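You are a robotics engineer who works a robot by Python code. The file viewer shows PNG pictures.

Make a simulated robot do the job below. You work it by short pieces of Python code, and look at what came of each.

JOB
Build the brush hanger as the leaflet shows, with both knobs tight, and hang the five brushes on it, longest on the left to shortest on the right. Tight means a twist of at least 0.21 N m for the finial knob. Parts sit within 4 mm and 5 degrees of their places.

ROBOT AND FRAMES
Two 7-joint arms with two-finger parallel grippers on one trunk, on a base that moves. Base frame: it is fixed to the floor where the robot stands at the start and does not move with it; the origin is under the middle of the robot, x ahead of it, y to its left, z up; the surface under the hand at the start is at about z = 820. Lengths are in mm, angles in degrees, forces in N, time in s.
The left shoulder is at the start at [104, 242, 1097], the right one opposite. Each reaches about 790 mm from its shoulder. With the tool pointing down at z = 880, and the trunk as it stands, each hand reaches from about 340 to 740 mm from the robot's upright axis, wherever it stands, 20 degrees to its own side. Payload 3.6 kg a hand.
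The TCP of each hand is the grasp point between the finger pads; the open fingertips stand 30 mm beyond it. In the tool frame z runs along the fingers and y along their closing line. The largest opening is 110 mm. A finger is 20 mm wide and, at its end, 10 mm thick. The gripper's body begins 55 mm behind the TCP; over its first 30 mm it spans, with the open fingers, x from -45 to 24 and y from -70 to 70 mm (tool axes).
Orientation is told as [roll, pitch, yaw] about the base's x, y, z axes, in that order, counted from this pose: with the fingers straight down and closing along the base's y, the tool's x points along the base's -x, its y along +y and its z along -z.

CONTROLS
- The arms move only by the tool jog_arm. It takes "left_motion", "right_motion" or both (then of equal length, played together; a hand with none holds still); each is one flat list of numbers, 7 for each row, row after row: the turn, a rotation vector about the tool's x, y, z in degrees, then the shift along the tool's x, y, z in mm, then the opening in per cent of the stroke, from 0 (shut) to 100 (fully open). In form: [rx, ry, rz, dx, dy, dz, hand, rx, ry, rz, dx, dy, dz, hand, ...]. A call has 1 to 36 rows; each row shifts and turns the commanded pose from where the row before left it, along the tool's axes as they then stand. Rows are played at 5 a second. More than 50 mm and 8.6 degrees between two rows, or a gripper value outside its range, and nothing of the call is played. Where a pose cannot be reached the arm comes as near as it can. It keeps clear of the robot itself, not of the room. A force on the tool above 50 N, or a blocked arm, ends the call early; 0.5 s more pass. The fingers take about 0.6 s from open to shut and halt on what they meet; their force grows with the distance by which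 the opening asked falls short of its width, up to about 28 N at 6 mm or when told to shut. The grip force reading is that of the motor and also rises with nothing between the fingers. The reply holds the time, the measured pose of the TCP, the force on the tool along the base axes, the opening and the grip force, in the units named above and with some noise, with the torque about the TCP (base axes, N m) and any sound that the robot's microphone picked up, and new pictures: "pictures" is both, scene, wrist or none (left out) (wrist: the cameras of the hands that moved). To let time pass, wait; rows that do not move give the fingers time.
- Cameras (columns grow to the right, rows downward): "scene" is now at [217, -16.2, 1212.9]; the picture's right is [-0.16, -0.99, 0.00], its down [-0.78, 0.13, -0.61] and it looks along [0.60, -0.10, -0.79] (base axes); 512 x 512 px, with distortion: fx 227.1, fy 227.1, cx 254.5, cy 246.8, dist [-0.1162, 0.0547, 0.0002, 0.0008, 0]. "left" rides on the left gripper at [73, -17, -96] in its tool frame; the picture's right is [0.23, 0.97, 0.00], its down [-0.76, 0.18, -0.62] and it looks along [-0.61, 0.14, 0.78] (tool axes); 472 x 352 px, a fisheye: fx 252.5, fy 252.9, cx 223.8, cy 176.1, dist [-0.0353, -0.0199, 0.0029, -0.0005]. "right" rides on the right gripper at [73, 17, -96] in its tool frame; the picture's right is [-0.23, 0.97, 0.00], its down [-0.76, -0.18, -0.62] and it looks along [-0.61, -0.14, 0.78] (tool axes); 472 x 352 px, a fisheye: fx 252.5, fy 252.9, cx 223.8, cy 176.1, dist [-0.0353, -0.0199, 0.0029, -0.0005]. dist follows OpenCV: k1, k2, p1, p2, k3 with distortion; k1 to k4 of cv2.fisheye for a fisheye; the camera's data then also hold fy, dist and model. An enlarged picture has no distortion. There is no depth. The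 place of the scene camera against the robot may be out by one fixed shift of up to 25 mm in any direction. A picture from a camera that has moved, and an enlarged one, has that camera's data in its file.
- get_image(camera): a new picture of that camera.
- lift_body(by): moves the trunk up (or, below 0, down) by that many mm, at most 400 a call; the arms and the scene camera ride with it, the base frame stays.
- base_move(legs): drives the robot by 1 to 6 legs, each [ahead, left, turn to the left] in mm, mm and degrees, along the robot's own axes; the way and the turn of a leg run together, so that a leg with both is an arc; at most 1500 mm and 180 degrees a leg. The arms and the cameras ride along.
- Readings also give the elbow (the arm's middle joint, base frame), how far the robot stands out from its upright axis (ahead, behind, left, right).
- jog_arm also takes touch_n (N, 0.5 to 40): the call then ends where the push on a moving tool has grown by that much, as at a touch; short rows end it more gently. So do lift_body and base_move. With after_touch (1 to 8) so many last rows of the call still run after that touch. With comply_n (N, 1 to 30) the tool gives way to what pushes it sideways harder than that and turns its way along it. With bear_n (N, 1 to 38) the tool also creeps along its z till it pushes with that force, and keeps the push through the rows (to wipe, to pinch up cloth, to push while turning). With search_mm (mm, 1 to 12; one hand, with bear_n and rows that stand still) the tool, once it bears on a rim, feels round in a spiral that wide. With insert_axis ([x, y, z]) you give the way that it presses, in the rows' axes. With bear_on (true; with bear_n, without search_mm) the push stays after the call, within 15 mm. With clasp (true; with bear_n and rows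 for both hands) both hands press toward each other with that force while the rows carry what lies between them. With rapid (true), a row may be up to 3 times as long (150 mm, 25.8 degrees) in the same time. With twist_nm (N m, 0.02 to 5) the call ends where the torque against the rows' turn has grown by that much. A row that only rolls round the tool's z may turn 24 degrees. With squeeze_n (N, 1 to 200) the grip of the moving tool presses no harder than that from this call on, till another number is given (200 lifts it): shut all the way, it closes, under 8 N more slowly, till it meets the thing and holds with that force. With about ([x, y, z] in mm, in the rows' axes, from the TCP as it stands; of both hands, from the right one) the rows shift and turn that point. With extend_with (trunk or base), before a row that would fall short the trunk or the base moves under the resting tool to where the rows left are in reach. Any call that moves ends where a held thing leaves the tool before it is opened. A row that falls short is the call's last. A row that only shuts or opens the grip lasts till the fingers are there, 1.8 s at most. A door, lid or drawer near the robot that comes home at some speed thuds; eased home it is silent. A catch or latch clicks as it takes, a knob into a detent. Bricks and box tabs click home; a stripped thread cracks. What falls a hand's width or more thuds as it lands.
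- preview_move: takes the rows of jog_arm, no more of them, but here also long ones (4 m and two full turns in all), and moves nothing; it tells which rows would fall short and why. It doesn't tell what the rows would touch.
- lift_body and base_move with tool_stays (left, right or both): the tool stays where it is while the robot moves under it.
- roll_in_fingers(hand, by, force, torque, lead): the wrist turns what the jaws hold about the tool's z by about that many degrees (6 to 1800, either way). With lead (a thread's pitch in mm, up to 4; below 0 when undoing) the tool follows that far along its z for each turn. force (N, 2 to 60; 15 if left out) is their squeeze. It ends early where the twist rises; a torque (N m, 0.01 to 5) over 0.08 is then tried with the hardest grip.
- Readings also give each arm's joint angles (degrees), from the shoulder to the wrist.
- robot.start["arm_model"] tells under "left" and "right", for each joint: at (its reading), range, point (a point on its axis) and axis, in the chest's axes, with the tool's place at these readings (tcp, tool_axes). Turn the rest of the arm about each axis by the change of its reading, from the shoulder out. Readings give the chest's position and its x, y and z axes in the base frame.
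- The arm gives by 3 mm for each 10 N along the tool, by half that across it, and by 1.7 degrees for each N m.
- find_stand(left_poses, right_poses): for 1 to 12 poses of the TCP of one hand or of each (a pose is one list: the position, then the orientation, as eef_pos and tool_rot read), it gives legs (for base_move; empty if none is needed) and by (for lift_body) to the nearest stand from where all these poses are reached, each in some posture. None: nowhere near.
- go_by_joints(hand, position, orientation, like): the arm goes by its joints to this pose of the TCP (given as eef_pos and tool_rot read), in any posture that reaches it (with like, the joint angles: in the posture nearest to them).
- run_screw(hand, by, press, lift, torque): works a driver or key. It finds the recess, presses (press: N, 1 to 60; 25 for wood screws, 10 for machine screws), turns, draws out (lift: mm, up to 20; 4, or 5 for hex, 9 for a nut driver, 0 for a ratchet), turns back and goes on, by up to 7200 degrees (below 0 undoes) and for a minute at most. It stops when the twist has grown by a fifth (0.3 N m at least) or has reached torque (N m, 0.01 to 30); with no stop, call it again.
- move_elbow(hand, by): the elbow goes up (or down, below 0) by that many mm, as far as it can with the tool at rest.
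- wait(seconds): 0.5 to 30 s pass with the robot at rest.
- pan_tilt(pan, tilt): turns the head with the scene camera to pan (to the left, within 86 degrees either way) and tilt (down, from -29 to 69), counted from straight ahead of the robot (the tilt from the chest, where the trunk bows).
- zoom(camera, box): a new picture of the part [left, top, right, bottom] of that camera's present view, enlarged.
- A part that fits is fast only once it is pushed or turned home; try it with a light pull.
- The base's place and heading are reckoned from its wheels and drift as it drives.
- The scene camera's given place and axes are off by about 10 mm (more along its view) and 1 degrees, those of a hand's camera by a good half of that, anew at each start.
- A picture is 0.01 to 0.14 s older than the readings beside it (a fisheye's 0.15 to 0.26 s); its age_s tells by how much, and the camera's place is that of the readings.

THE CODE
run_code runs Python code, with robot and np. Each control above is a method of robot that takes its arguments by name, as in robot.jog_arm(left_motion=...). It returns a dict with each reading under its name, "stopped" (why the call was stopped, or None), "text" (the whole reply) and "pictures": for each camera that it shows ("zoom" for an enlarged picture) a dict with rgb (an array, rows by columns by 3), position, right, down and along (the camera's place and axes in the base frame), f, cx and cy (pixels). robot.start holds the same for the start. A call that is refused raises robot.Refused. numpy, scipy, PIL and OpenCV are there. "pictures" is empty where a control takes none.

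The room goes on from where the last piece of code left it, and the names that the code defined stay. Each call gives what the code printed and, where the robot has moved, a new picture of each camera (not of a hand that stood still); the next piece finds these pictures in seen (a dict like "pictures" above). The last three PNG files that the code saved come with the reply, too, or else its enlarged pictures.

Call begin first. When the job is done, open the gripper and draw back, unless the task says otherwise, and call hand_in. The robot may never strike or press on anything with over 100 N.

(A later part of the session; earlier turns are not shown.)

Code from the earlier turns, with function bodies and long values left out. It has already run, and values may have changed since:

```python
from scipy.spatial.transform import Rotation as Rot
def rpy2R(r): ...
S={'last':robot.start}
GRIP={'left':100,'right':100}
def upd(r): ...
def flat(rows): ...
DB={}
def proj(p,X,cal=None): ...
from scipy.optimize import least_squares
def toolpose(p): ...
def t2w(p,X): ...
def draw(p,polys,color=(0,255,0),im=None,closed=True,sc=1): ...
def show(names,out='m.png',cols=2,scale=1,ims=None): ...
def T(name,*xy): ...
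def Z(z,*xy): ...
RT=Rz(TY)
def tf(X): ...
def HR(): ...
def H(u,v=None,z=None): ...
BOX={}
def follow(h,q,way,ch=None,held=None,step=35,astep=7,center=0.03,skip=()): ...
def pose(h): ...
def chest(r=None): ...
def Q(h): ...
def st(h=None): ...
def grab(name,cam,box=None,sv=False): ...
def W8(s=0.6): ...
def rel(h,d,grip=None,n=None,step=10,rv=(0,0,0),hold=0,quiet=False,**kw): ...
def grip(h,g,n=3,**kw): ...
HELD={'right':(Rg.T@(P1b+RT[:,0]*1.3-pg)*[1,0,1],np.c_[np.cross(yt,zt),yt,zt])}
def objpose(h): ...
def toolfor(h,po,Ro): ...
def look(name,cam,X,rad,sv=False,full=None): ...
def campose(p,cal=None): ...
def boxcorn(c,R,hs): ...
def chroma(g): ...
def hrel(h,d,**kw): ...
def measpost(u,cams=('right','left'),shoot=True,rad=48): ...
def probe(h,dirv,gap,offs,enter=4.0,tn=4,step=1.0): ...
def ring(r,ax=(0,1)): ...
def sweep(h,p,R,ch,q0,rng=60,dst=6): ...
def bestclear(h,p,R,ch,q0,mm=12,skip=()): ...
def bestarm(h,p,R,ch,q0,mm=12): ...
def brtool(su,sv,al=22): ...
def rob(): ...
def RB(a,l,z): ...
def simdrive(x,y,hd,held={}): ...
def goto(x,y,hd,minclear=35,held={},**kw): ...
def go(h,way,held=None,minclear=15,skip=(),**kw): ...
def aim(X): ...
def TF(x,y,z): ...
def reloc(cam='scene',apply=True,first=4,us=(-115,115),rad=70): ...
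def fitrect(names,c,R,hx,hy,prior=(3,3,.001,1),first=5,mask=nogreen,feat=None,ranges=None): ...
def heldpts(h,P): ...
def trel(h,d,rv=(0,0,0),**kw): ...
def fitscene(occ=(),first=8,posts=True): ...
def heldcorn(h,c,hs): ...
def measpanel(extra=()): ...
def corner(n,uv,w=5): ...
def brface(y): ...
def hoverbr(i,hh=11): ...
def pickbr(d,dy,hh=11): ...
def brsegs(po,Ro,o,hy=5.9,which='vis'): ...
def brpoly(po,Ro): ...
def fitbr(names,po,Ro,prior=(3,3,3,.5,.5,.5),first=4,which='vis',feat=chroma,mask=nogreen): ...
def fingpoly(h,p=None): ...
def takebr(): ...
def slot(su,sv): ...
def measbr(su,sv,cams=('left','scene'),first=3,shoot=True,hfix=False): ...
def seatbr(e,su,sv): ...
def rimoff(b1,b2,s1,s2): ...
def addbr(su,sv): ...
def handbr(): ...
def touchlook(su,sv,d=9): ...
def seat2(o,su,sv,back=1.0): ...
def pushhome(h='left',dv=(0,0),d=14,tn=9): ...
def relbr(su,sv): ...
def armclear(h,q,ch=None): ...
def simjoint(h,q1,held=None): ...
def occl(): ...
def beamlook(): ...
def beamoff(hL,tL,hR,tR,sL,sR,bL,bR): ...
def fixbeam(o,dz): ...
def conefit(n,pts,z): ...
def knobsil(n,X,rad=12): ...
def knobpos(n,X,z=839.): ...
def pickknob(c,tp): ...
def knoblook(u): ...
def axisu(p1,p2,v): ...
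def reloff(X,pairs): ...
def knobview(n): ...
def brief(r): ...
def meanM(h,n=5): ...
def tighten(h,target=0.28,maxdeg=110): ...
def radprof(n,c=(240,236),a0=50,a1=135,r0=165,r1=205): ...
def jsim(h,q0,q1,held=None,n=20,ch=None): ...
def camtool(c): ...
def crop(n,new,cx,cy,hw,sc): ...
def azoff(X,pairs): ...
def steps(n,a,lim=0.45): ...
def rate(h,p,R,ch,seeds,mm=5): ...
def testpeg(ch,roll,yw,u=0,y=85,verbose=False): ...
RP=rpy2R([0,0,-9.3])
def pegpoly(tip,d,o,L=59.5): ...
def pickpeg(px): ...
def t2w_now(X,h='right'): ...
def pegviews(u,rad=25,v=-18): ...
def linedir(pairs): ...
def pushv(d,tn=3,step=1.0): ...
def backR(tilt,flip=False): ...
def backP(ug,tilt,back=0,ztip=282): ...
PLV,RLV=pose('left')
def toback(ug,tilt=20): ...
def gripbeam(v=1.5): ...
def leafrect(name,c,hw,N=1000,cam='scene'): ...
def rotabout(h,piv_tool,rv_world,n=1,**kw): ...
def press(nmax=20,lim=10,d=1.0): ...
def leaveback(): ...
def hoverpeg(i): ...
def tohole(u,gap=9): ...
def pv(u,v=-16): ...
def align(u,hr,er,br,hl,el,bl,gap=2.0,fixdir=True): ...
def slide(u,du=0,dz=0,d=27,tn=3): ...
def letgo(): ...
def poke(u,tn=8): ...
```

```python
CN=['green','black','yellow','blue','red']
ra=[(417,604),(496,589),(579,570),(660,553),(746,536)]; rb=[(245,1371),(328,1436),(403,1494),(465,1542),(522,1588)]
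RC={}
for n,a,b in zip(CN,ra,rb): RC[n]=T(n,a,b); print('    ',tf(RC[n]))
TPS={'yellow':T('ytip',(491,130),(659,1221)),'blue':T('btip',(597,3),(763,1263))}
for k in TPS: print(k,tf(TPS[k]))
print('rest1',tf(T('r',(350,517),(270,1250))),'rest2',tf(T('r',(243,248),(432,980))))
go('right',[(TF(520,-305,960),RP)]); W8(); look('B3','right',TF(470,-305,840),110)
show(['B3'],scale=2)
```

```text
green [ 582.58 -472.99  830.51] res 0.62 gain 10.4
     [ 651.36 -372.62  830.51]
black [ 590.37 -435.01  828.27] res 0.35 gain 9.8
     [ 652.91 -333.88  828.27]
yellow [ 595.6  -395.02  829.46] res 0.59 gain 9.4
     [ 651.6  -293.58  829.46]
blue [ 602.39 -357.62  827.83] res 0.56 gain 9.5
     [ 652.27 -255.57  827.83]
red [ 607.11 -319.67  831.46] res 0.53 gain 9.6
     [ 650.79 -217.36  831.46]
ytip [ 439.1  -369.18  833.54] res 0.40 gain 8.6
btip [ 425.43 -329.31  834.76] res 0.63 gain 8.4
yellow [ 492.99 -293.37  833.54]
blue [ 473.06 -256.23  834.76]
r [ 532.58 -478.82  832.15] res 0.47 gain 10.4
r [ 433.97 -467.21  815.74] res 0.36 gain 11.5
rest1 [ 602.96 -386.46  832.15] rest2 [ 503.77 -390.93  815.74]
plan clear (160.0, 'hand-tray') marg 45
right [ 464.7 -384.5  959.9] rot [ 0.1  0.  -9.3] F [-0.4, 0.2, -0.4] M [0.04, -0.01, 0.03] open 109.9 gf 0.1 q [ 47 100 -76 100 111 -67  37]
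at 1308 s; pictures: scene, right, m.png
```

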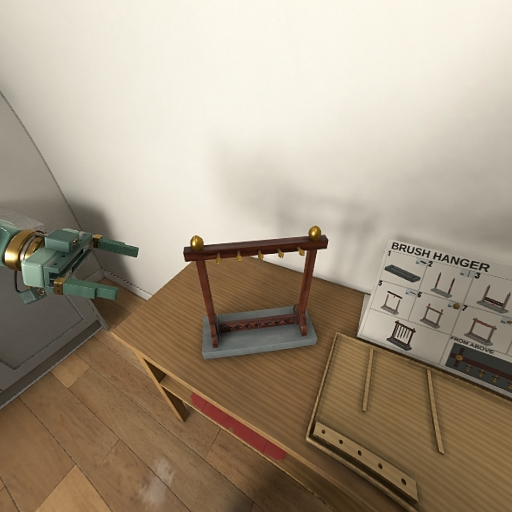

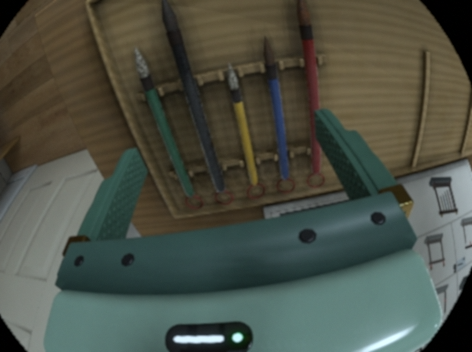

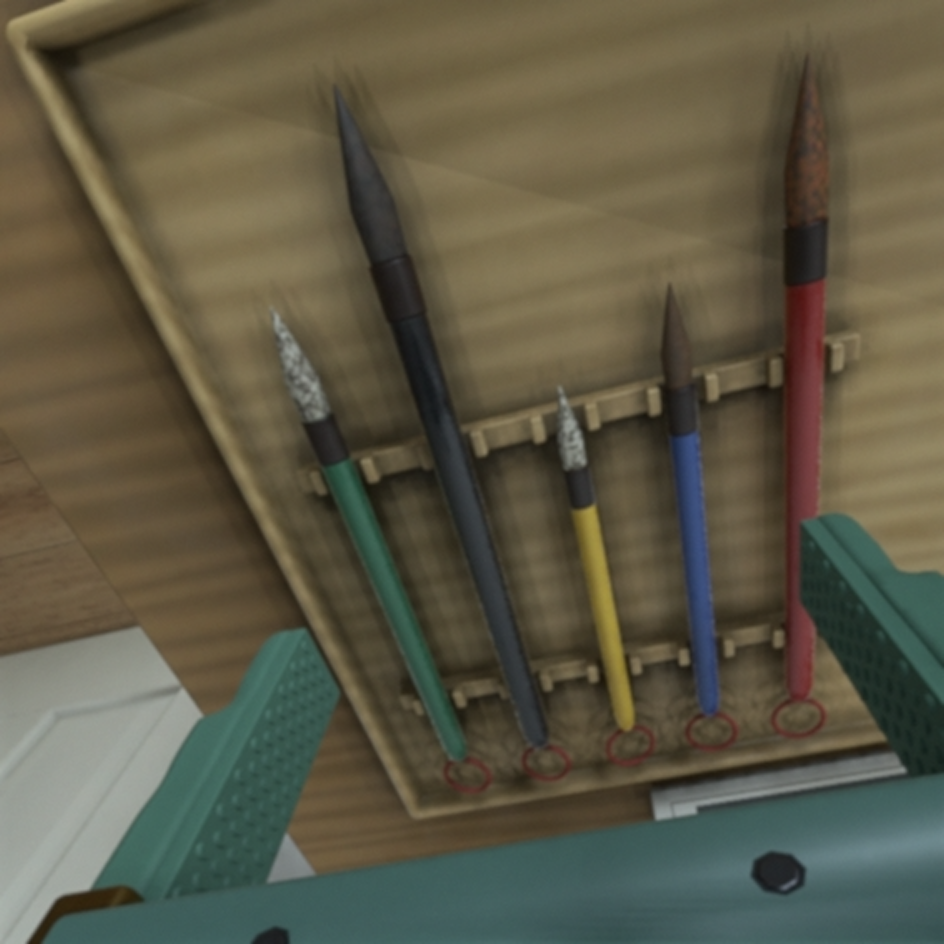

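```python
tips3={'green':(272,308),'black':(335,85),'yellow':(560,385),'blue':(670,283),'red':(807,55)}
rc3=dict(zip(CN,[(467,774),(545,762),(631,745),(711,731),(797,717)]))
for n in CN: print(n,'tip',tf(Z(838,tips3[n])[0]),'ring',tf(Z(838,rc3[n])[0]),'len',np.linalg.norm(Z(838,tips3[n])-Z(838,rc3[n])))
RY=[-371,-333,-294,-256,-218]
def ringshots(tag):
    W8(); full=grab('_f','right')[0]
    for n,y in zip(CN,RY): look(tag+n,'right',TF(648,y,838),22,full=full)
go('right',[(TF(635,-325,945),rpy2R([0,0,81]))]); ringshots('v2')
go('right',[(TF(635,-268,945),rpy2R([0,0,-99]))]); ringshots('v3')
show(['v2'+n for n in CN]+['v3'+n for n in CN],cols=5,scale=.65)
```

```text
green tip [ 454.87 -370.41  838.  ] ring [ 647.92 -370.58  838.  ] len 193.05581254341817
black tip [ 414.76 -332.96  838.  ] ring [ 649.1  -333.39  838.  ] len 234.33500324177345
yellow tip [ 493.95 -293.09  838.  ] ring [ 648.09 -293.15  838.  ] len 154.13902344772285
blue tip [ 474.72 -256.65  838.  ] ring [ 648.25 -257.12  838.  ] len 173.52423332010252
red tip [ 435.18 -218.92  838.  ] ring [ 649.03 -219.56  838.  ] len 213.85625659762215
plan clear (83.5, 'hand-leaf') marg 47
right [ 573.  -421.7  945.1] rot [-0.1 -0.  81.2] F [-0.3, -0.8, 0.0] M [0.04, 0.01, 0.01] open 109.9 gf 0.1 q [ 52  77 -66  63 114 -83 -63]
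    q [  21.   53.    2.   72.   90. -120. -172.] marg 0 err 186.8 dq 18 clear 66.0 hand-leaf
Traceback (most recent call last):
  File "code229", line 10, in <module>
    go('right',[(TF(635,-268,945),rpy2R([0,0,-99]))]); ringshots('v3')
    ~~^^^^^^^^^^^^^^^^^^^^^^^^^^^^^^^^^^^^^^^^^^^^^^^
  File "code57", line 20, in go
    if min(a[4][0] for a in o)<minclear or max(a[2] for a in o)>2: pf(o); raise RuntimeError('plan')
                                                                          ^^^^^^^^^^^^^^^^^^^^^^^^^^
RuntimeError: plan
at 1312 s; pictures: scene, right, 2198_zoom.png, 2199_zoom.png, 2200_zoom.png
```

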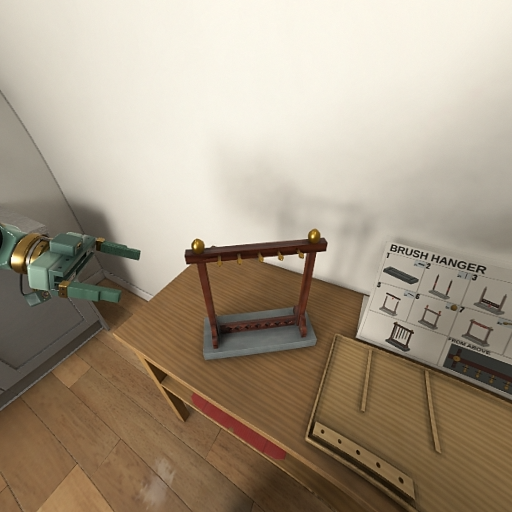

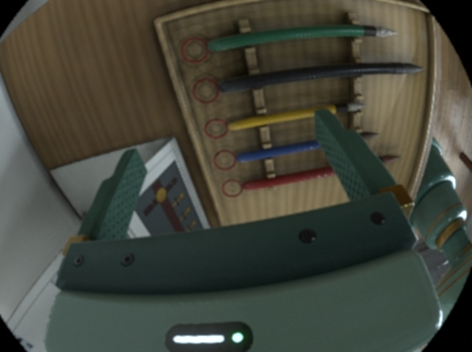

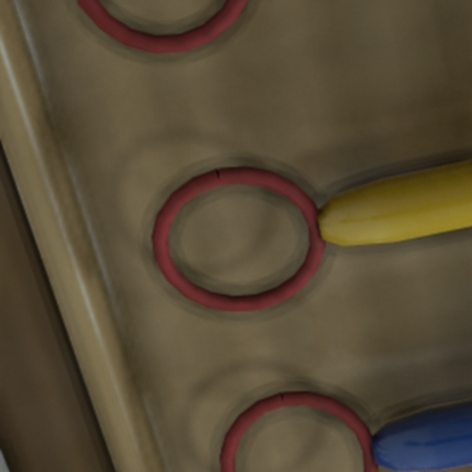

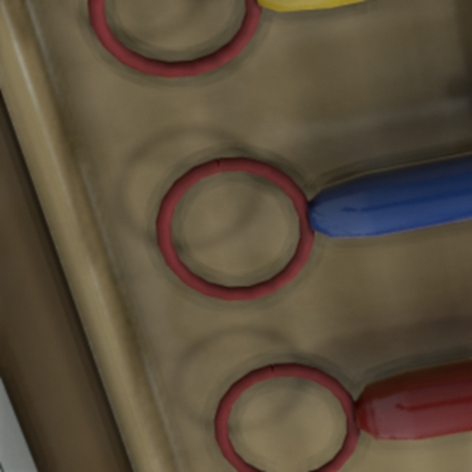

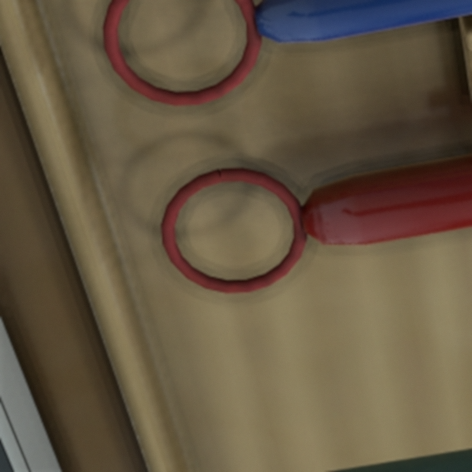

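```python
go('right',[(TF(600,-270,950),RP),(TF(635,-235,945),rpy2R([0,0,-99]))]); ringshots('v3')
from scipy.ndimage import label as cclabel
def ringpix(p):
    im=p['rgb'].astype(float); r,g,b=im[...,0],im[...,1],im[...,2]
    m=(r>1.5*g)&(r>1.35*b)&(r>45); ys,xs=np.nonzero(m); return np.c_[xs,ys].astype(float)
def circ(c,ax,nrm,R=10.6,n=120):
    e1=ax/np.linalg.norm(ax); e2=np.cross(nrm,e1); t=np.linspace(0,2*np.pi,n)
    return c+R*(np.cos(t)[:,None]*e1+np.sin(t)[:,None]*e2)
from scipy.spatial import cKDTree
def fitring(names,c0,ax,rolls=(-15,15),Rr=10.6):
    """ax: brush axis (ring->tip). roll about ax from the flat pose"""
    n0=np.array([0,0,1.]); n0=n0-ax*(n0@ax); n0/=np.linalg.norm(n0); PX={}
    for n in names:
        p=DB[n]; P=ringpix(p); s=p['f']/np.linalg.norm(c0-campose(p)[0]); cc=proj(p,c0)[0]; j=proj(p,c0+ax*22)[0]
        k=(np.linalg.norm(P-cc,axis=1)<17*s)&(np.linalg.norm(P-j,axis=1)>15*s); PX[n]=(P[k][::4],s)
    def mod(x,i): return circ(c0+x[:3]+(x[4:7] if i else 0),ax,Rot.from_rotvec(ax*np.radians(x[3])).apply(n0),x[7],400)
    def res(x):
        out=[cKDTree(proj(DB[n],mod(x,i))).query(PX[n][0])[0]/PX[n][1] for i,n in enumerate(names)]
        return np.r_[np.concatenate(out),x[4:7]*2,(x[7]-Rr)*3]
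    B=[least_squares(res,[0,0,0,r0,0,0,0,Rr],loss='soft_l1',f_scale=.6,diff_step=None,x_scale=[1,1,1,5,1,1,1,1],jac='3-point') for r0 in rolls]
    b=min(B,key=lambda s:s.cost); x=b.x
    print('c',tf(c0+x[:3]),'roll %.1f'%x[3],'R %.2f'%x[7],'d2',x[4:7],'alts',[(round(s.x[3]),round(s.cost)) for s in B])
    return c0+x[:3],x[3],[draw(n,[mod(x,i)]) for i,n in enumerate(names)]
AX=-RT[:,0]; RNG={}; ims=[]
for n,y in zip(CN,RY):
    print(n,end=' '); c,ro,im=fitring(['v2'+n,'v3'+n],TF(648,y,838),AX); RNG[n]=(c,ro); ims+=im
show(list(range(10)),ims=ims[::2]+ims[1::2],cols=5,scale=.65)
```

```text
plan clear (80.7, 'hand-leaf') marg 37
right [ 589.7 -335.5  944.2] rot [ -0.1   0.2 -99.1] F [-0.4, 0.7, -0.3] M [-0.02, 0.01, -0.01] open 109.9 gf 0.0 q [ 60  75 -75  77 110 -83 134]
green c [ 647.84 -370.79  838.2 ] roll -8.8 R 10.41 d2 [ 0.58 -0.1   0.04] alts [(-9, 690), (-9, 690)]
black c [ 647.85 -332.94  839.24] roll -8.9 R 10.40 d2 [ 0.55 -0.09  0.02] alts [(-9, 554), (-9, 554)]
yellow c [ 647.98 -293.58  837.51] roll 9.1 R 10.40 d2 [ 0.55 -0.09  0.05] alts [(9, 421), (9, 421)]
blue c [ 647.88 -257.22  837.86] roll -9.0 R 10.40 d2 [ 0.59 -0.1   0.  ] alts [(-9, 425), (-9, 425)]
red c [ 647.92 -219.55  838.89] roll -8.9 R 10.39 d2 [ 0.56 -0.1  -0.04] alts [(-9, 539), (-9, 539)]
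at 1318 s; pictures: scene, right, m.png
```

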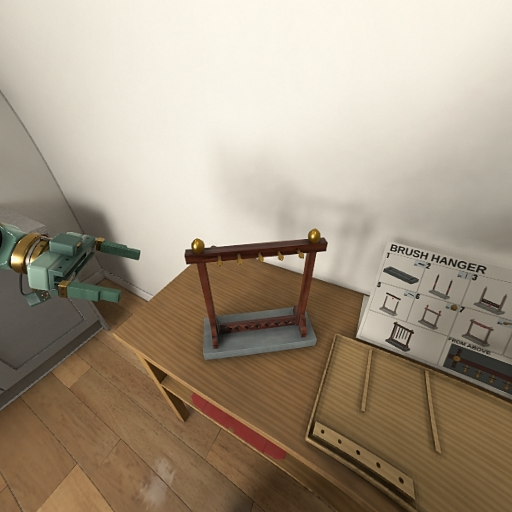

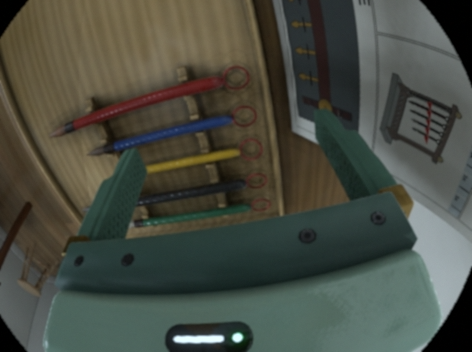

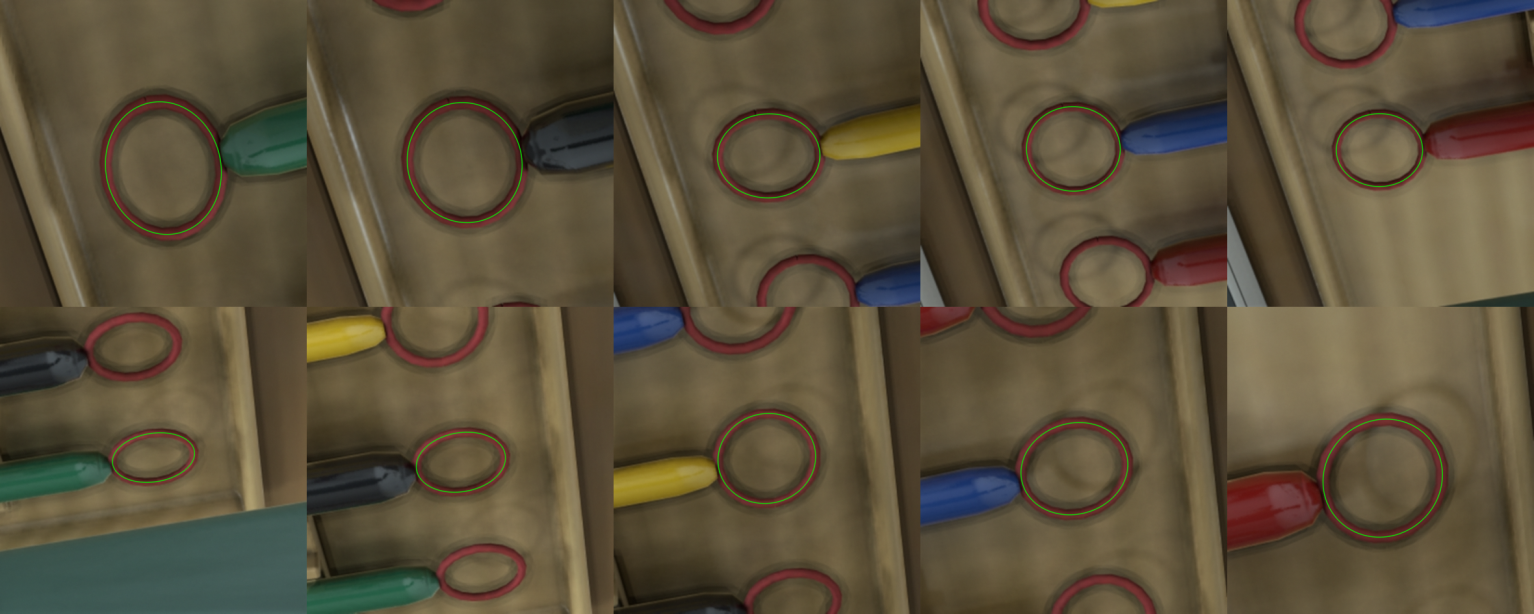

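```python
BL=dict(green=193,black=234,yellow=154,blue=174,red=214); BDI=dict(green=11,black=13.5,yellow=9,blue=10,red=12.3); BU=dict(black=-84,red=-42,green=0,blue=42,yellow=84)
GX=62
def brgrasp(n): return RNG[n][0]+AX*GX
def hoverbrush(n):
    g=brgrasp(n); go('right',[(np.r_[g[:2],960],RP),(np.r_[g[:2],885],RP)],grip=(BDI[n]+13)/1.1,skip=('tray',)); W8()
    look('a','right',g,32); z=toolpose(DB['a'])[0][2]-g[2]
    show(['a'],ims=[draw('a',[t2w('a',[[-40,-.5,z],[40,-.5,z]]),t2w('a',[[-10,-20,z],[10,-20,z],[10,20,z],[-10,20,z]])])],scale=1.5)
go('right',[(TF(600,-270,960),rpy2R([0,0,-50]))])
hoverbrush('yellow')
```

```text
plan clear (84.2, 'hand-leaf') marg 44
right [ 547.7 -361.2  960.5] rot [ -0.1  -0.2 -49.7] F [-0.9, -0.2, -0.1] M [0.0, -0.01, -0.02] open 109.9 gf 0.0 q [ 55  84 -72  85 111 -81  83]
plan clear (117.4, 'hand-leaf') marg 52
right [ 529.1 -384.2  884.1] rot [ 0.   0.1 -9.3] F [-0.4, 0.3, -0.7] M [0.0, -0.01, 0.01] open 21.8 gf 0.1 q [ 45  80 -74  76 109 -66  32]
at 1324 s; pictures: scene, right, m.png
```

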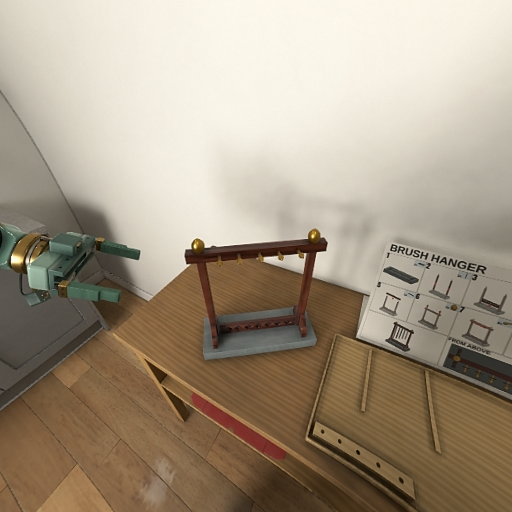

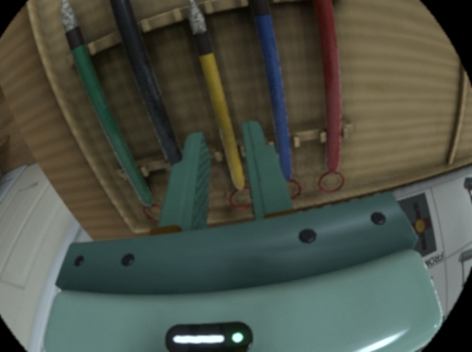

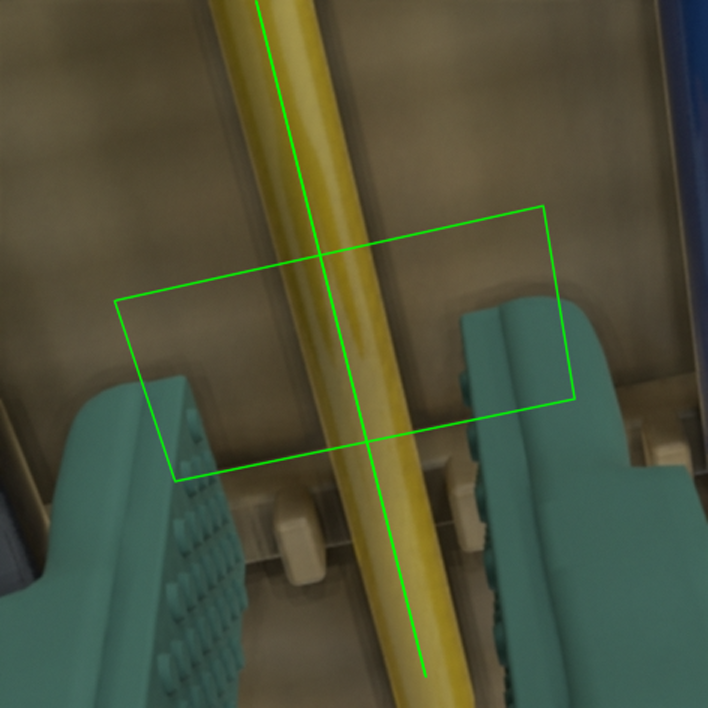

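```python
def meanpose(h,n=4):
    P=[]
    for i in range(n): W8(.5); P.append(pose(h)[0])
    return np.mean(P,0),pose(h)[1]
def pickbrush(n,dy=0):
    p,R=meanpose('right',3); g=brgrasp(n)+AX*2
    d=AX*((g-p)@AX)+R[:,1]*dy; rel('right',d,n=1,quiet=True)
    r=rel('right',[0,0,859.5-p[2]],step=4,touch_n=3,quiet=True); assert not r['stopped']
    r=grip('right',0,squeeze_n=28); assert BDI[n]-3.5<r['right_opening']<BDI[n]+2
    p,R=meanpose('right',3); c,ro=RNG[n]; nrm=Rot.from_rotvec(AX*np.radians(ro)).apply([0,0,1.]); Ro=np.c_[AX,np.cross(nrm,AX),nrm]
    o=R.T@(c-p); o[1]=-.5; HELD['right']=(o,R.T@Ro); print('ring in tool',o)
    r=rel('right',[0,0,20],step=4,touch_n=5,quiet=True); assert not r['stopped']
    rel('right',[0,0,50],step=15,quiet=True); W8()
    grab('a','right'); po,Ro=objpose('right'); look('b','right',po+Ro[:,0]*20,40)
    show(['a','b'],ims=[draw(k,brushpoly(n,DB[k]['tool']),closed=False) for k in 'ab'])
def brushpoly(n,tp=None):
    p,R=tp or pose('right'); po=p+R@HELD['right'][0]; Ro=R@HELD['right'][1]
    return [circ(po,Ro[:,0],Ro[:,2],10.4,40),np.linspace(po+Ro[:,0]*11,po+Ro[:,0]*BL[n],12)]
def brushpts(n): return heldpts('right',np.vstack([[[s,0,0] for s in np.linspace(10,BL[n],16)],[[10.4*np.cos(t),10.4*np.sin(t),0] for t in np.linspace(0,6.28,12)]]))
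pickbrush('yellow',0.3)
```

```text
right [ 530.6 -383.2  859.1] rot [ 0.   0.1 -9.3] F [0.2, -0.1, -0.5] M [0.0, -0.01, 0.02] open 7.1 gf 28.5 q [ 47  77 -80  72 109 -62  29]
ring in tool [-62.45  -0.5   21.48]
at 1333 s; pictures: scene, right, m.png
```

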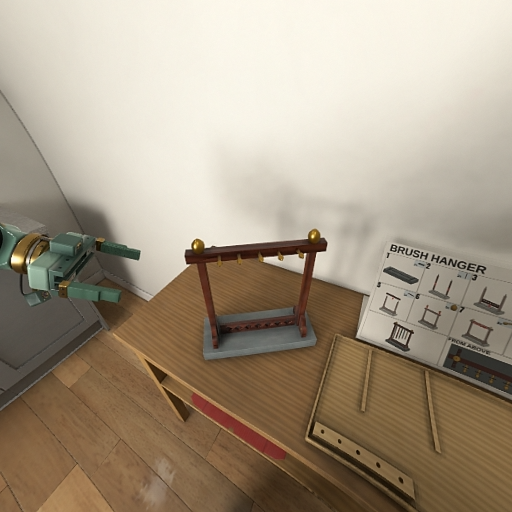

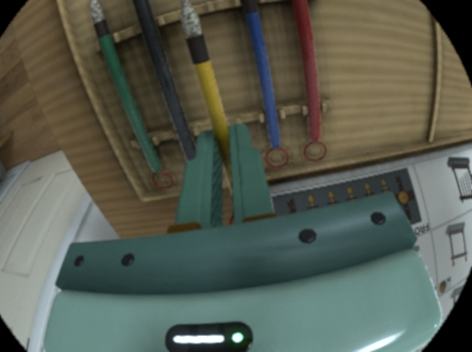

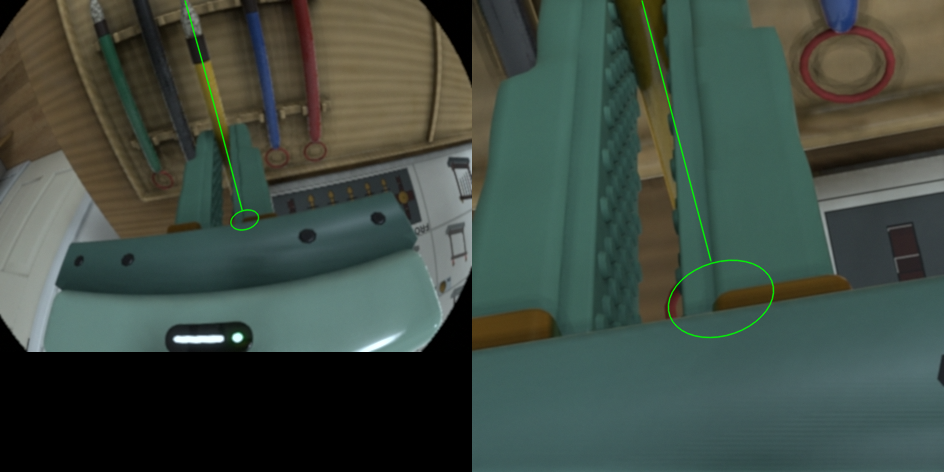

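```python
VV=HR()[:,1]; DN=np.array([0,0,-1.]); RHO=np.c_[DN,np.cross(-VV,DN),-VV]
def hangviews(n,v=-50,rad=32):
    W8(); X=H(BU[n],v,292); look('s','scene',X,rad); look('l','left',X,rad*.8)
    show(['s','l'],ims=[draw(k,brushpoly(n)[:1]) for k in 'sl'])
def tohang(n):
    u=BU[n]; HP=brushpts(n); p0=pose('right')[0]
    pa,Ra=toolfor('right',H(u,-74,297.5),RHO); pb,_=toolfor('right',H(u,-135,297.5),RHO)
    way=[(np.r_[p0[:2]+[-30,30],1030],RP),(np.array([490,-60,1090]),rpy2R([0,-55,8])),(pb,Ra),(pa,Ra)]
    go('right',way,held=HP,minclear=10)
    hangviews(n,-58,36)
tohang('yellow')
```

```text
q [ 57.  97. -70. 101. 116. -87.  49.] marg 43 err 0.0 dq 6 clear 75.3 held-tray
    q [ 55.  80. -80. 144.  34. -94. 116.] marg 0 err 101.8 dq 12 clear 123.3 held-tray
    q [ 52.  42. -91. 128. -24. -72. 114.] marg 0 err 8.3 dq 6 clear 82.0 held-peg84
    q [ 57.  37. -88. 116. -22. -65. 114.] marg 22 err 0.0 dq 6 clear 21.0 held-peg84
Traceback (most recent call last):
  File "code233", line 12, in <module>
    tohang('yellow')
    ~~~~~~^^^^^^^^^^
  File "code233", line 10, in tohang
    go('right',way,held=HP,minclear=10)
    ~~^^^^^^^^^^^^^^^^^^^^^^^^^^^^^^^^^
  File "code57", line 20, in go
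    if min(a[4][0] for a in o)<minclear or max(a[2] for a in o)>2: pf(o); raise RuntimeError('plan')
                                                                          ^^^^^^^^^^^^^^^^^^^^^^^^^^
RuntimeError: plan
at 1333 s; pictures: none, as the robot has not moved
```

```python
def hangway(n,mid,pit,yw,vb=-125):
    u=BU[n]; p0=pose('right')[0]
    pa,Ra=toolfor('right',H(u,-74,297.5),RHO); pb,_=toolfor('right',H(u,vb,297.5),RHO)
    return [(np.r_[p0[:2]+[-10,30],1010],RP),(np.array(mid),rpy2R([0,pit,yw])),(pb,Ra),(pa,Ra)]
for mid,pit,yw in [([590,-30,1060],-35,5),([560,20,1040],-35,10),([540,60,1050],-45,15),([580,0,1020],-50,15),([520,60,1030],-25,10)]:
    o=follow('right',Q('right'),hangway('yellow',mid,pit,yw),held=brushpts('yellow')); print(mid,pit,[(a[1],float(a[2]),float(a[4][0]),a[4][1]) for a in o])
```

```text
[590, -30, 1060] -35 [(48, 0.0, 77.2, 'held-tray'), (16, 0.0, 131.7, 'held-tray'), (9, 0.0, 69.7, 'held-peg84'), (23, 0.0, 21.0, 'held-peg84')]
[560, 20, 1040] -35 [(48, 0.0, 77.2, 'held-tray'), (13, 0.0, 114.7, 'held-tray'), (9, 0.0, 69.7, 'held-peg84'), (23, 0.0, 21.0, 'held-peg84')]
[540, 60, 1050] -45 [(48, 0.0, 77.2, 'held-tray'), (6, 0.0, 114.9, 'held-tray'), (7, 0.0, 70.9, 'held-peg84'), (23, 0.0, 21.0, 'held-peg84')]
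[580, 0, 1020] -50 [(48, 0.0, 77.2, 'held-tray'), (13, 0.0, 80.9, 'held-tray'), (12, 0.0, 71.1, 'held-peg84'), (23, 0.0, 21.0, 'held-peg84')]
[520, 60, 1030] -25 [(48, 0.0, 77.2, 'held-tray'), (12, 0.0, 116.6, 'held-tray'), (8, 0.0, 69.7, 'held-peg84'), (23, 0.0, 21.0, 'held-peg84')]
at 1333 s; pictures: none, as the robot has not moved
```

```python
def tohang(n):
    go('right',hangway(n,[590,-10,1040],-42,10,-115),held=brushpts(n),minclear=10)
    hangviews(n,-58,36)
tohang('yellow')
```

```text
plan clear (21.0, 'held-peg84') marg 11
right [ 587.8  183.6 1084.7] rot [ 13.6 -89.5  21.7] F [-0.1, 0.7, 0.3] M [-0.01, 0.02, 0.0] open 7.1 gf 28.2 q [ 51  37 -82 117 -22 -62 108]
at 1341 s; pictures: scene, right, m.png
```

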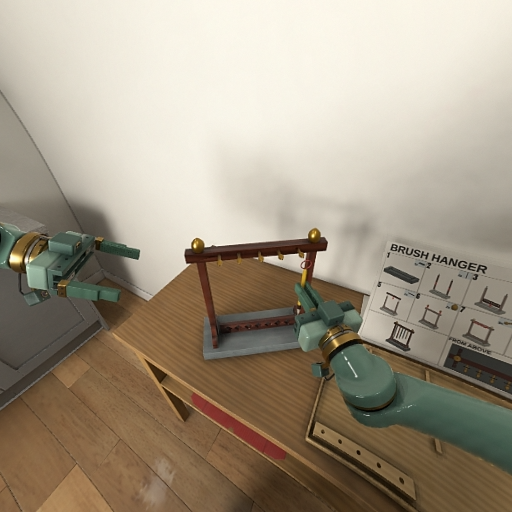

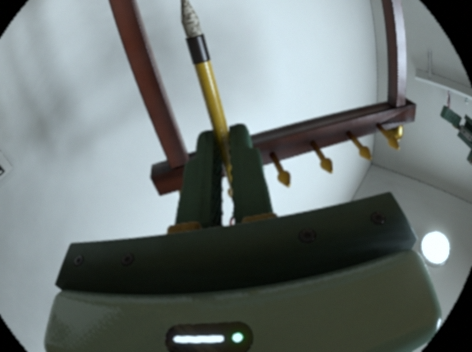

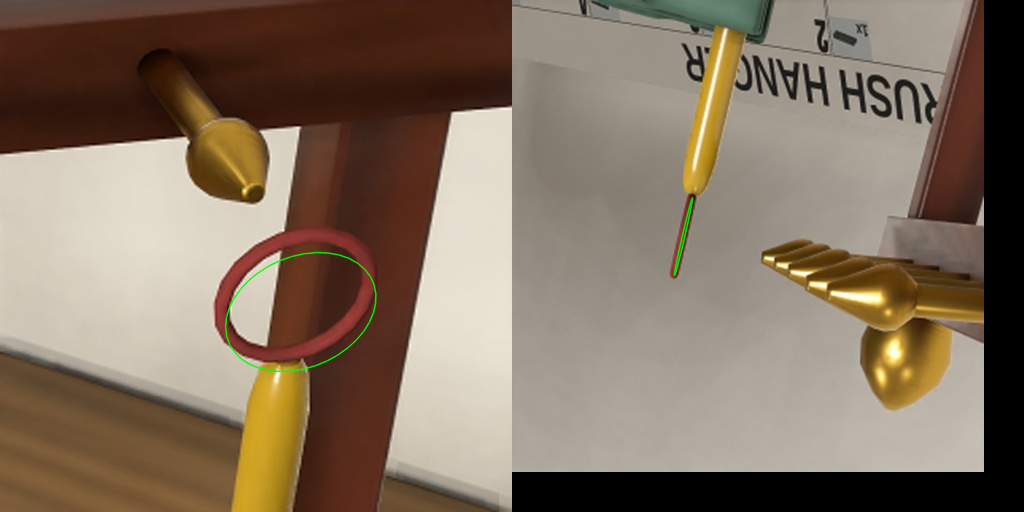

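```python
def ringoff(n,tipS,ringS,tipL,ringL): return reloff(H(BU[n],-60,297),[(tipS,ringS),(tipL,ringL)])
x=ringoff('yellow',(252,192),(296,294),(763,258),(683,236))
rel('right',x+VV*1.0-[0,0,0.8],step=5,touch_n=2.5); hangviews('yellow',-45,26)
```

```text
offset uvz [ 0.81 22.3   0.17] res [0.12, 0.12]
right [ 610.   193.  1083.9] rot [ 14.2 -89.5  21.1] F [-0.5, -0.5, 0.1] M [0.02, 0.0, 0.0] open 7.1 gf 28.0 q [ 53  35 -82 112 -22 -59 108]
at 1343 s; pictures: scene, right, m.png
```

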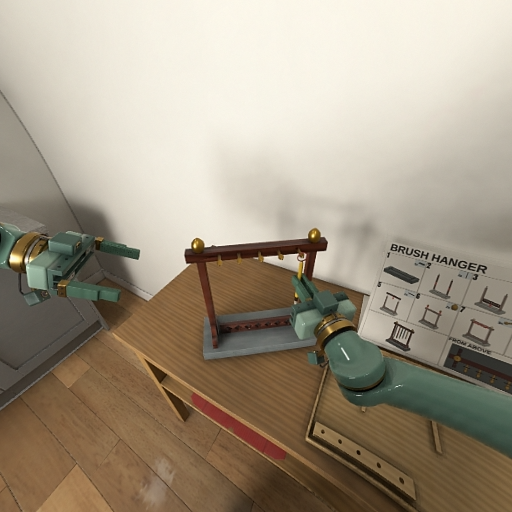

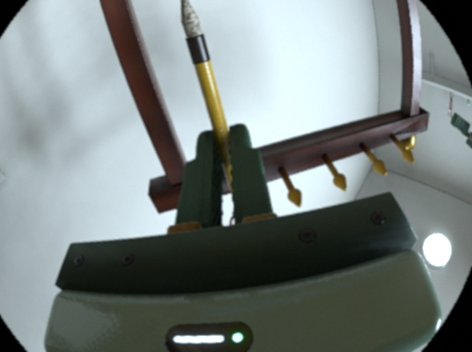

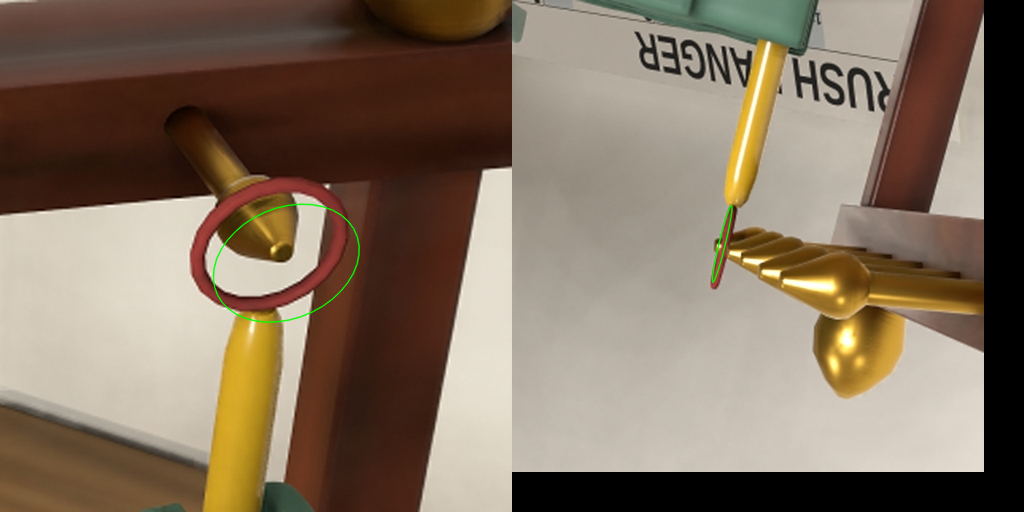

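```python
r=hrel('right',[-0.3,23.8,-4.0],step=2,touch_n=2.5); assert not r['stopped']
r=hrel('right',[0,0,-5.0],step=1,touch_n=2.5)
hangviews('yellow',-28,26)
```

```text
right [ 631.4  202.9 1080.8] rot [  9.3 -89.6  26.2] F [0.0, 0.1, -0.5] M [0.03, 0.0, 0.01] open 7.1 gf 27.7 q [ 55  32 -82 107 -23 -56 109]
right [ 631.   202.4 1075.6] rot [ 15.4 -89.5  20. ] F [-0.1, 0.4, 0.1] M [0.03, -0.02, 0.03] open 7.1 gf 27.9 q [ 55  32 -82 106 -24 -56 110]
at 1348 s; pictures: scene, right, m.png
```

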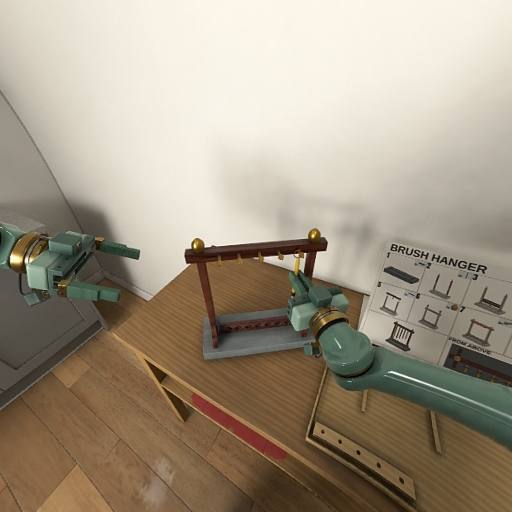

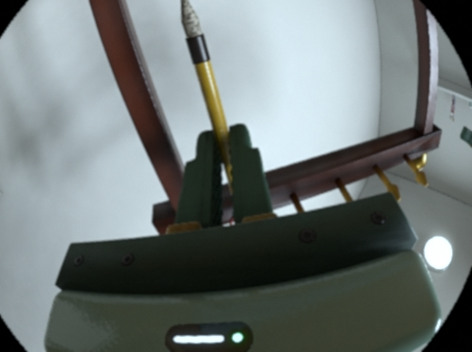

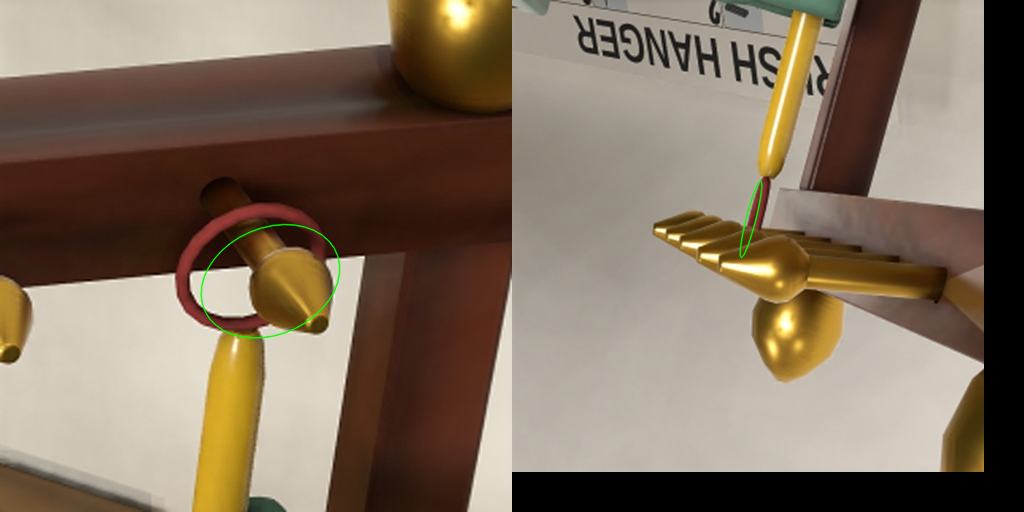

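```python
def release(n,dv=0,dz=-1.2):
    hrel('right',[0,dv,dz],n=2,quiet=True)
    g0=S['last']['right_opening']/1.1; g1=(BDI[n]+13)/1.1
    upd(robot.jog_arm(right_motion=flat([[0]*6+[float(g)] for g in [g0+3,g0+3,g0+7,g0+7,g1,g1]]))); GRIP['right']=g1
    W8(1.0); trel('right',[0,0,-30],step=6,quiet=True); hrel('right',[0,-35,0],step=15); HELD.pop('right',None); W8(1.0)
    look('s','scene',H(BU[n],-25,290-BL[n]/2),BL[n]*.55); look('l','left',H(BU[n],-28,280),30); show(['s','l'])
release('yellow',-1.0)
```

```text
right [ 574.4  169.7 1074.6] rot [ 15.2 -89.5  20.2] F [0.3, 0.8, 0.0] M [-0.03, 0.0, 0.0] open 22.4 gf 0.1 q [ 48  39 -82 119 -25 -62 109]
at 1355 s; pictures: scene, right, m.png
```

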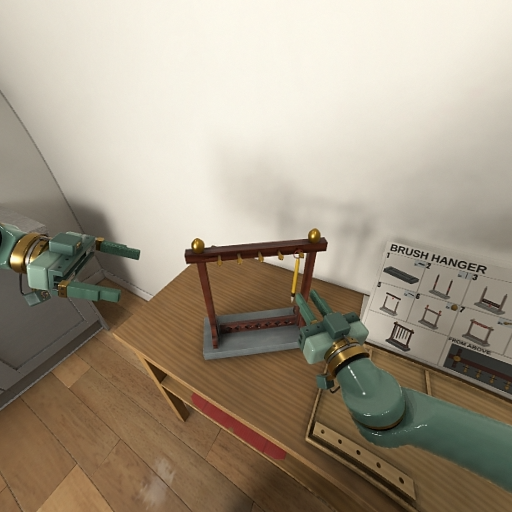

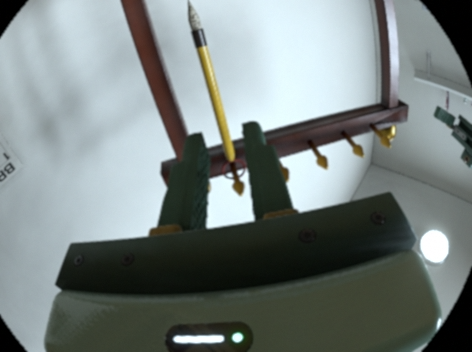

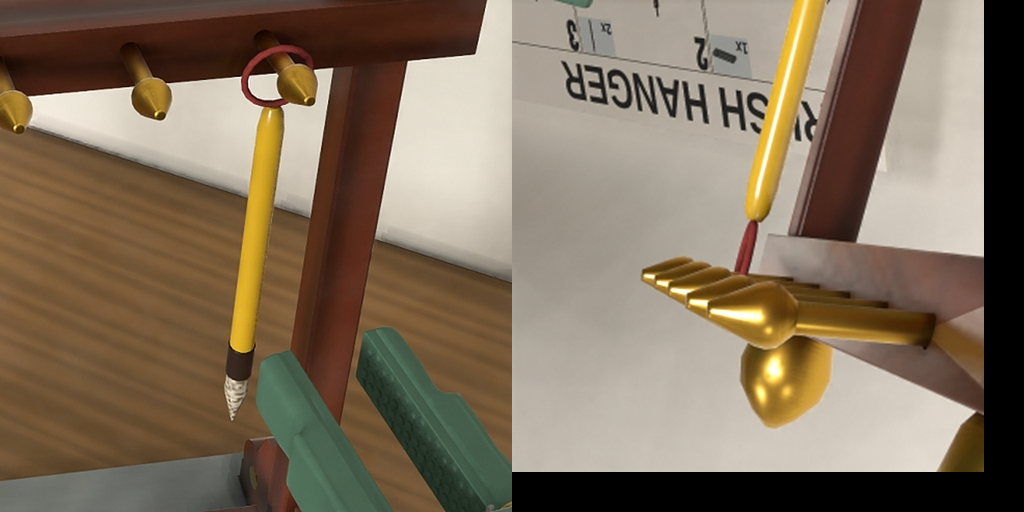

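```python
def backtotray(n):
    BOX['br_'+n]=(H(BU[n],-25,297-(BL[n]+10)/2),HR(),np.array([12,8,(BL[n]+10)/2]))
    go('right',[(np.array([590,-10,1040]),rpy2R([0,-42,10])),(TF(590,-250,990),RP)])
backtotray('yellow'); hoverbrush('blue')
```

```text
plan clear (123.6, 'hand-peg84') marg 13
right [ 541.2 -341.4  990.6] rot [ 0.3  0.1 -9.3] F [-0.4, -0.4, -0.4] M [0.02, 0.0, 0.0] open 22.4 gf 0.0 q [ 54  87 -68  92 113 -86  49]
plan clear (117.5, 'hand-leaf') marg 54
right [ 537.1 -347.6  883.4] rot [ 0.1 -0.3 -9.7] F [-0.4, 0.0, -0.1] M [-0.01, 0.01, 0.03] open 22.4 gf 0.0 q [ 49  79 -78  81 104 -66  40]
at 1361 s; pictures: scene, right, m.png
```

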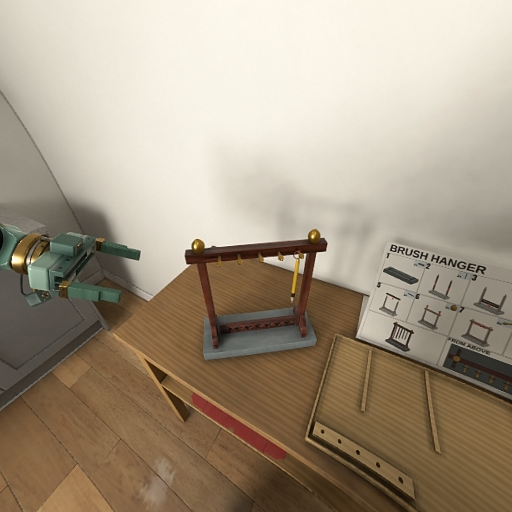

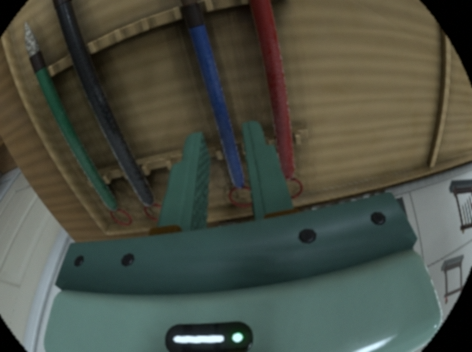

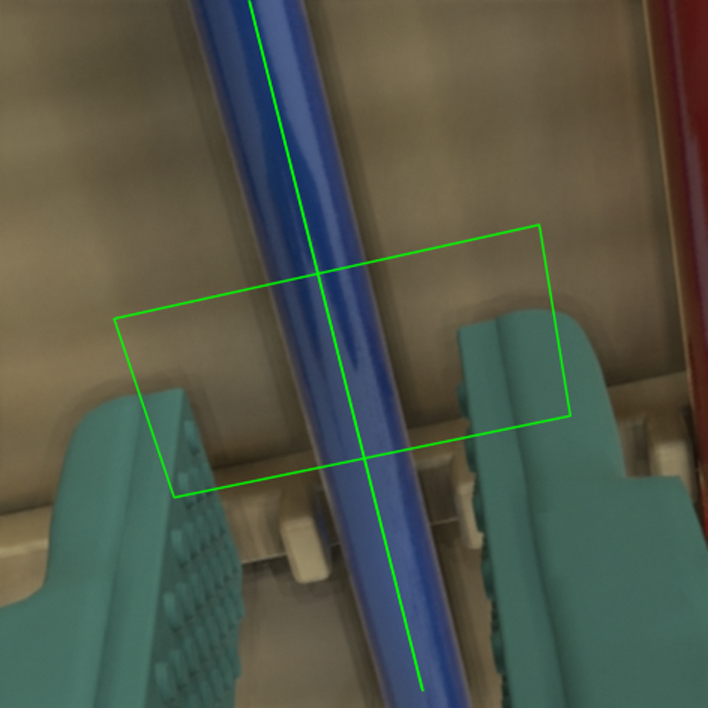

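```python
pickbrush('blue',0); tohang('blue')
```

```text
right [ 534.4 -348.2  860.3] rot [ 0.  -0.5 -9.2] F [-0.5, -0.3, -0.3] M [0.02, -0.01, -0.03] open 8.2 gf 27.6 q [ 47  76 -79  78 103 -63  38]
ring in tool [-63.97  -0.5   23.  ]
plan clear (21.0, 'held-peg42') marg 11
right [ 569.2  226.5 1085.1] rot [-143.   -89.8  160.3] F [-0.2, -0.4, -0.3] M [0.01, 0.02, 0.01] open 8.2 gf 28.0 q [  55   18  -90  110   -8 -102  120]
at 1378 s; pictures: scene, right, m.png
```

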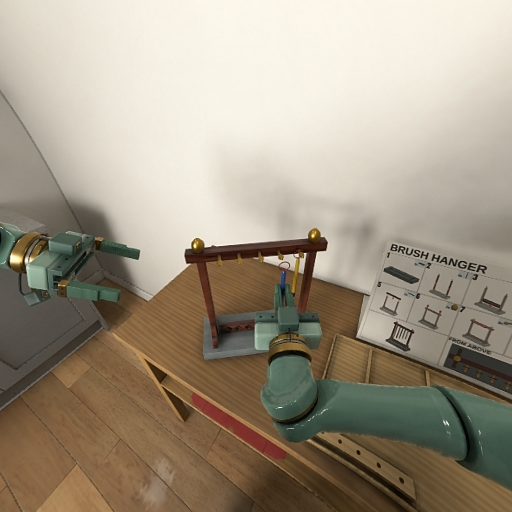

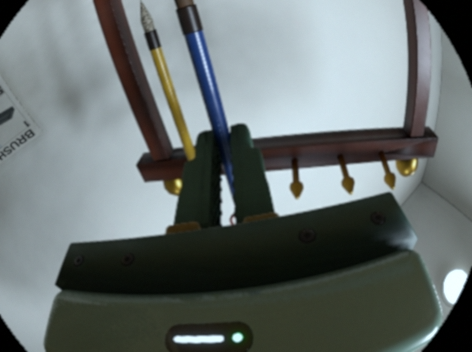

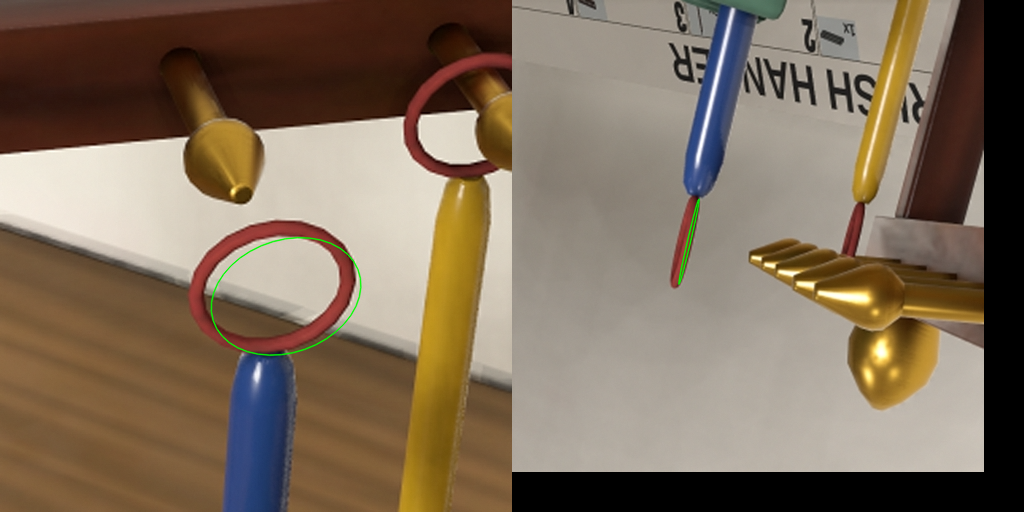

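```python
x=ringoff('blue',(240,193),(273,287),(763,264),(685,242))
rel('right',x+VV*1.0-[0,0,0.8],step=5,touch_n=2.5); hangviews('blue',-45,26)
```

```text
offset uvz [ 0.09 19.99  0.38] res [0.26, 0.26]
right [ 586.7  235.6 1083.9] rot [-141.6  -89.7  158.9] F [0.5, 0.9, -0.4] M [0.0, 0.01, 0.01] open 8.2 gf 28.1 q [ 56  17 -90 106  -8 -98 120]
at 1380 s; pictures: scene, right, m.png
```

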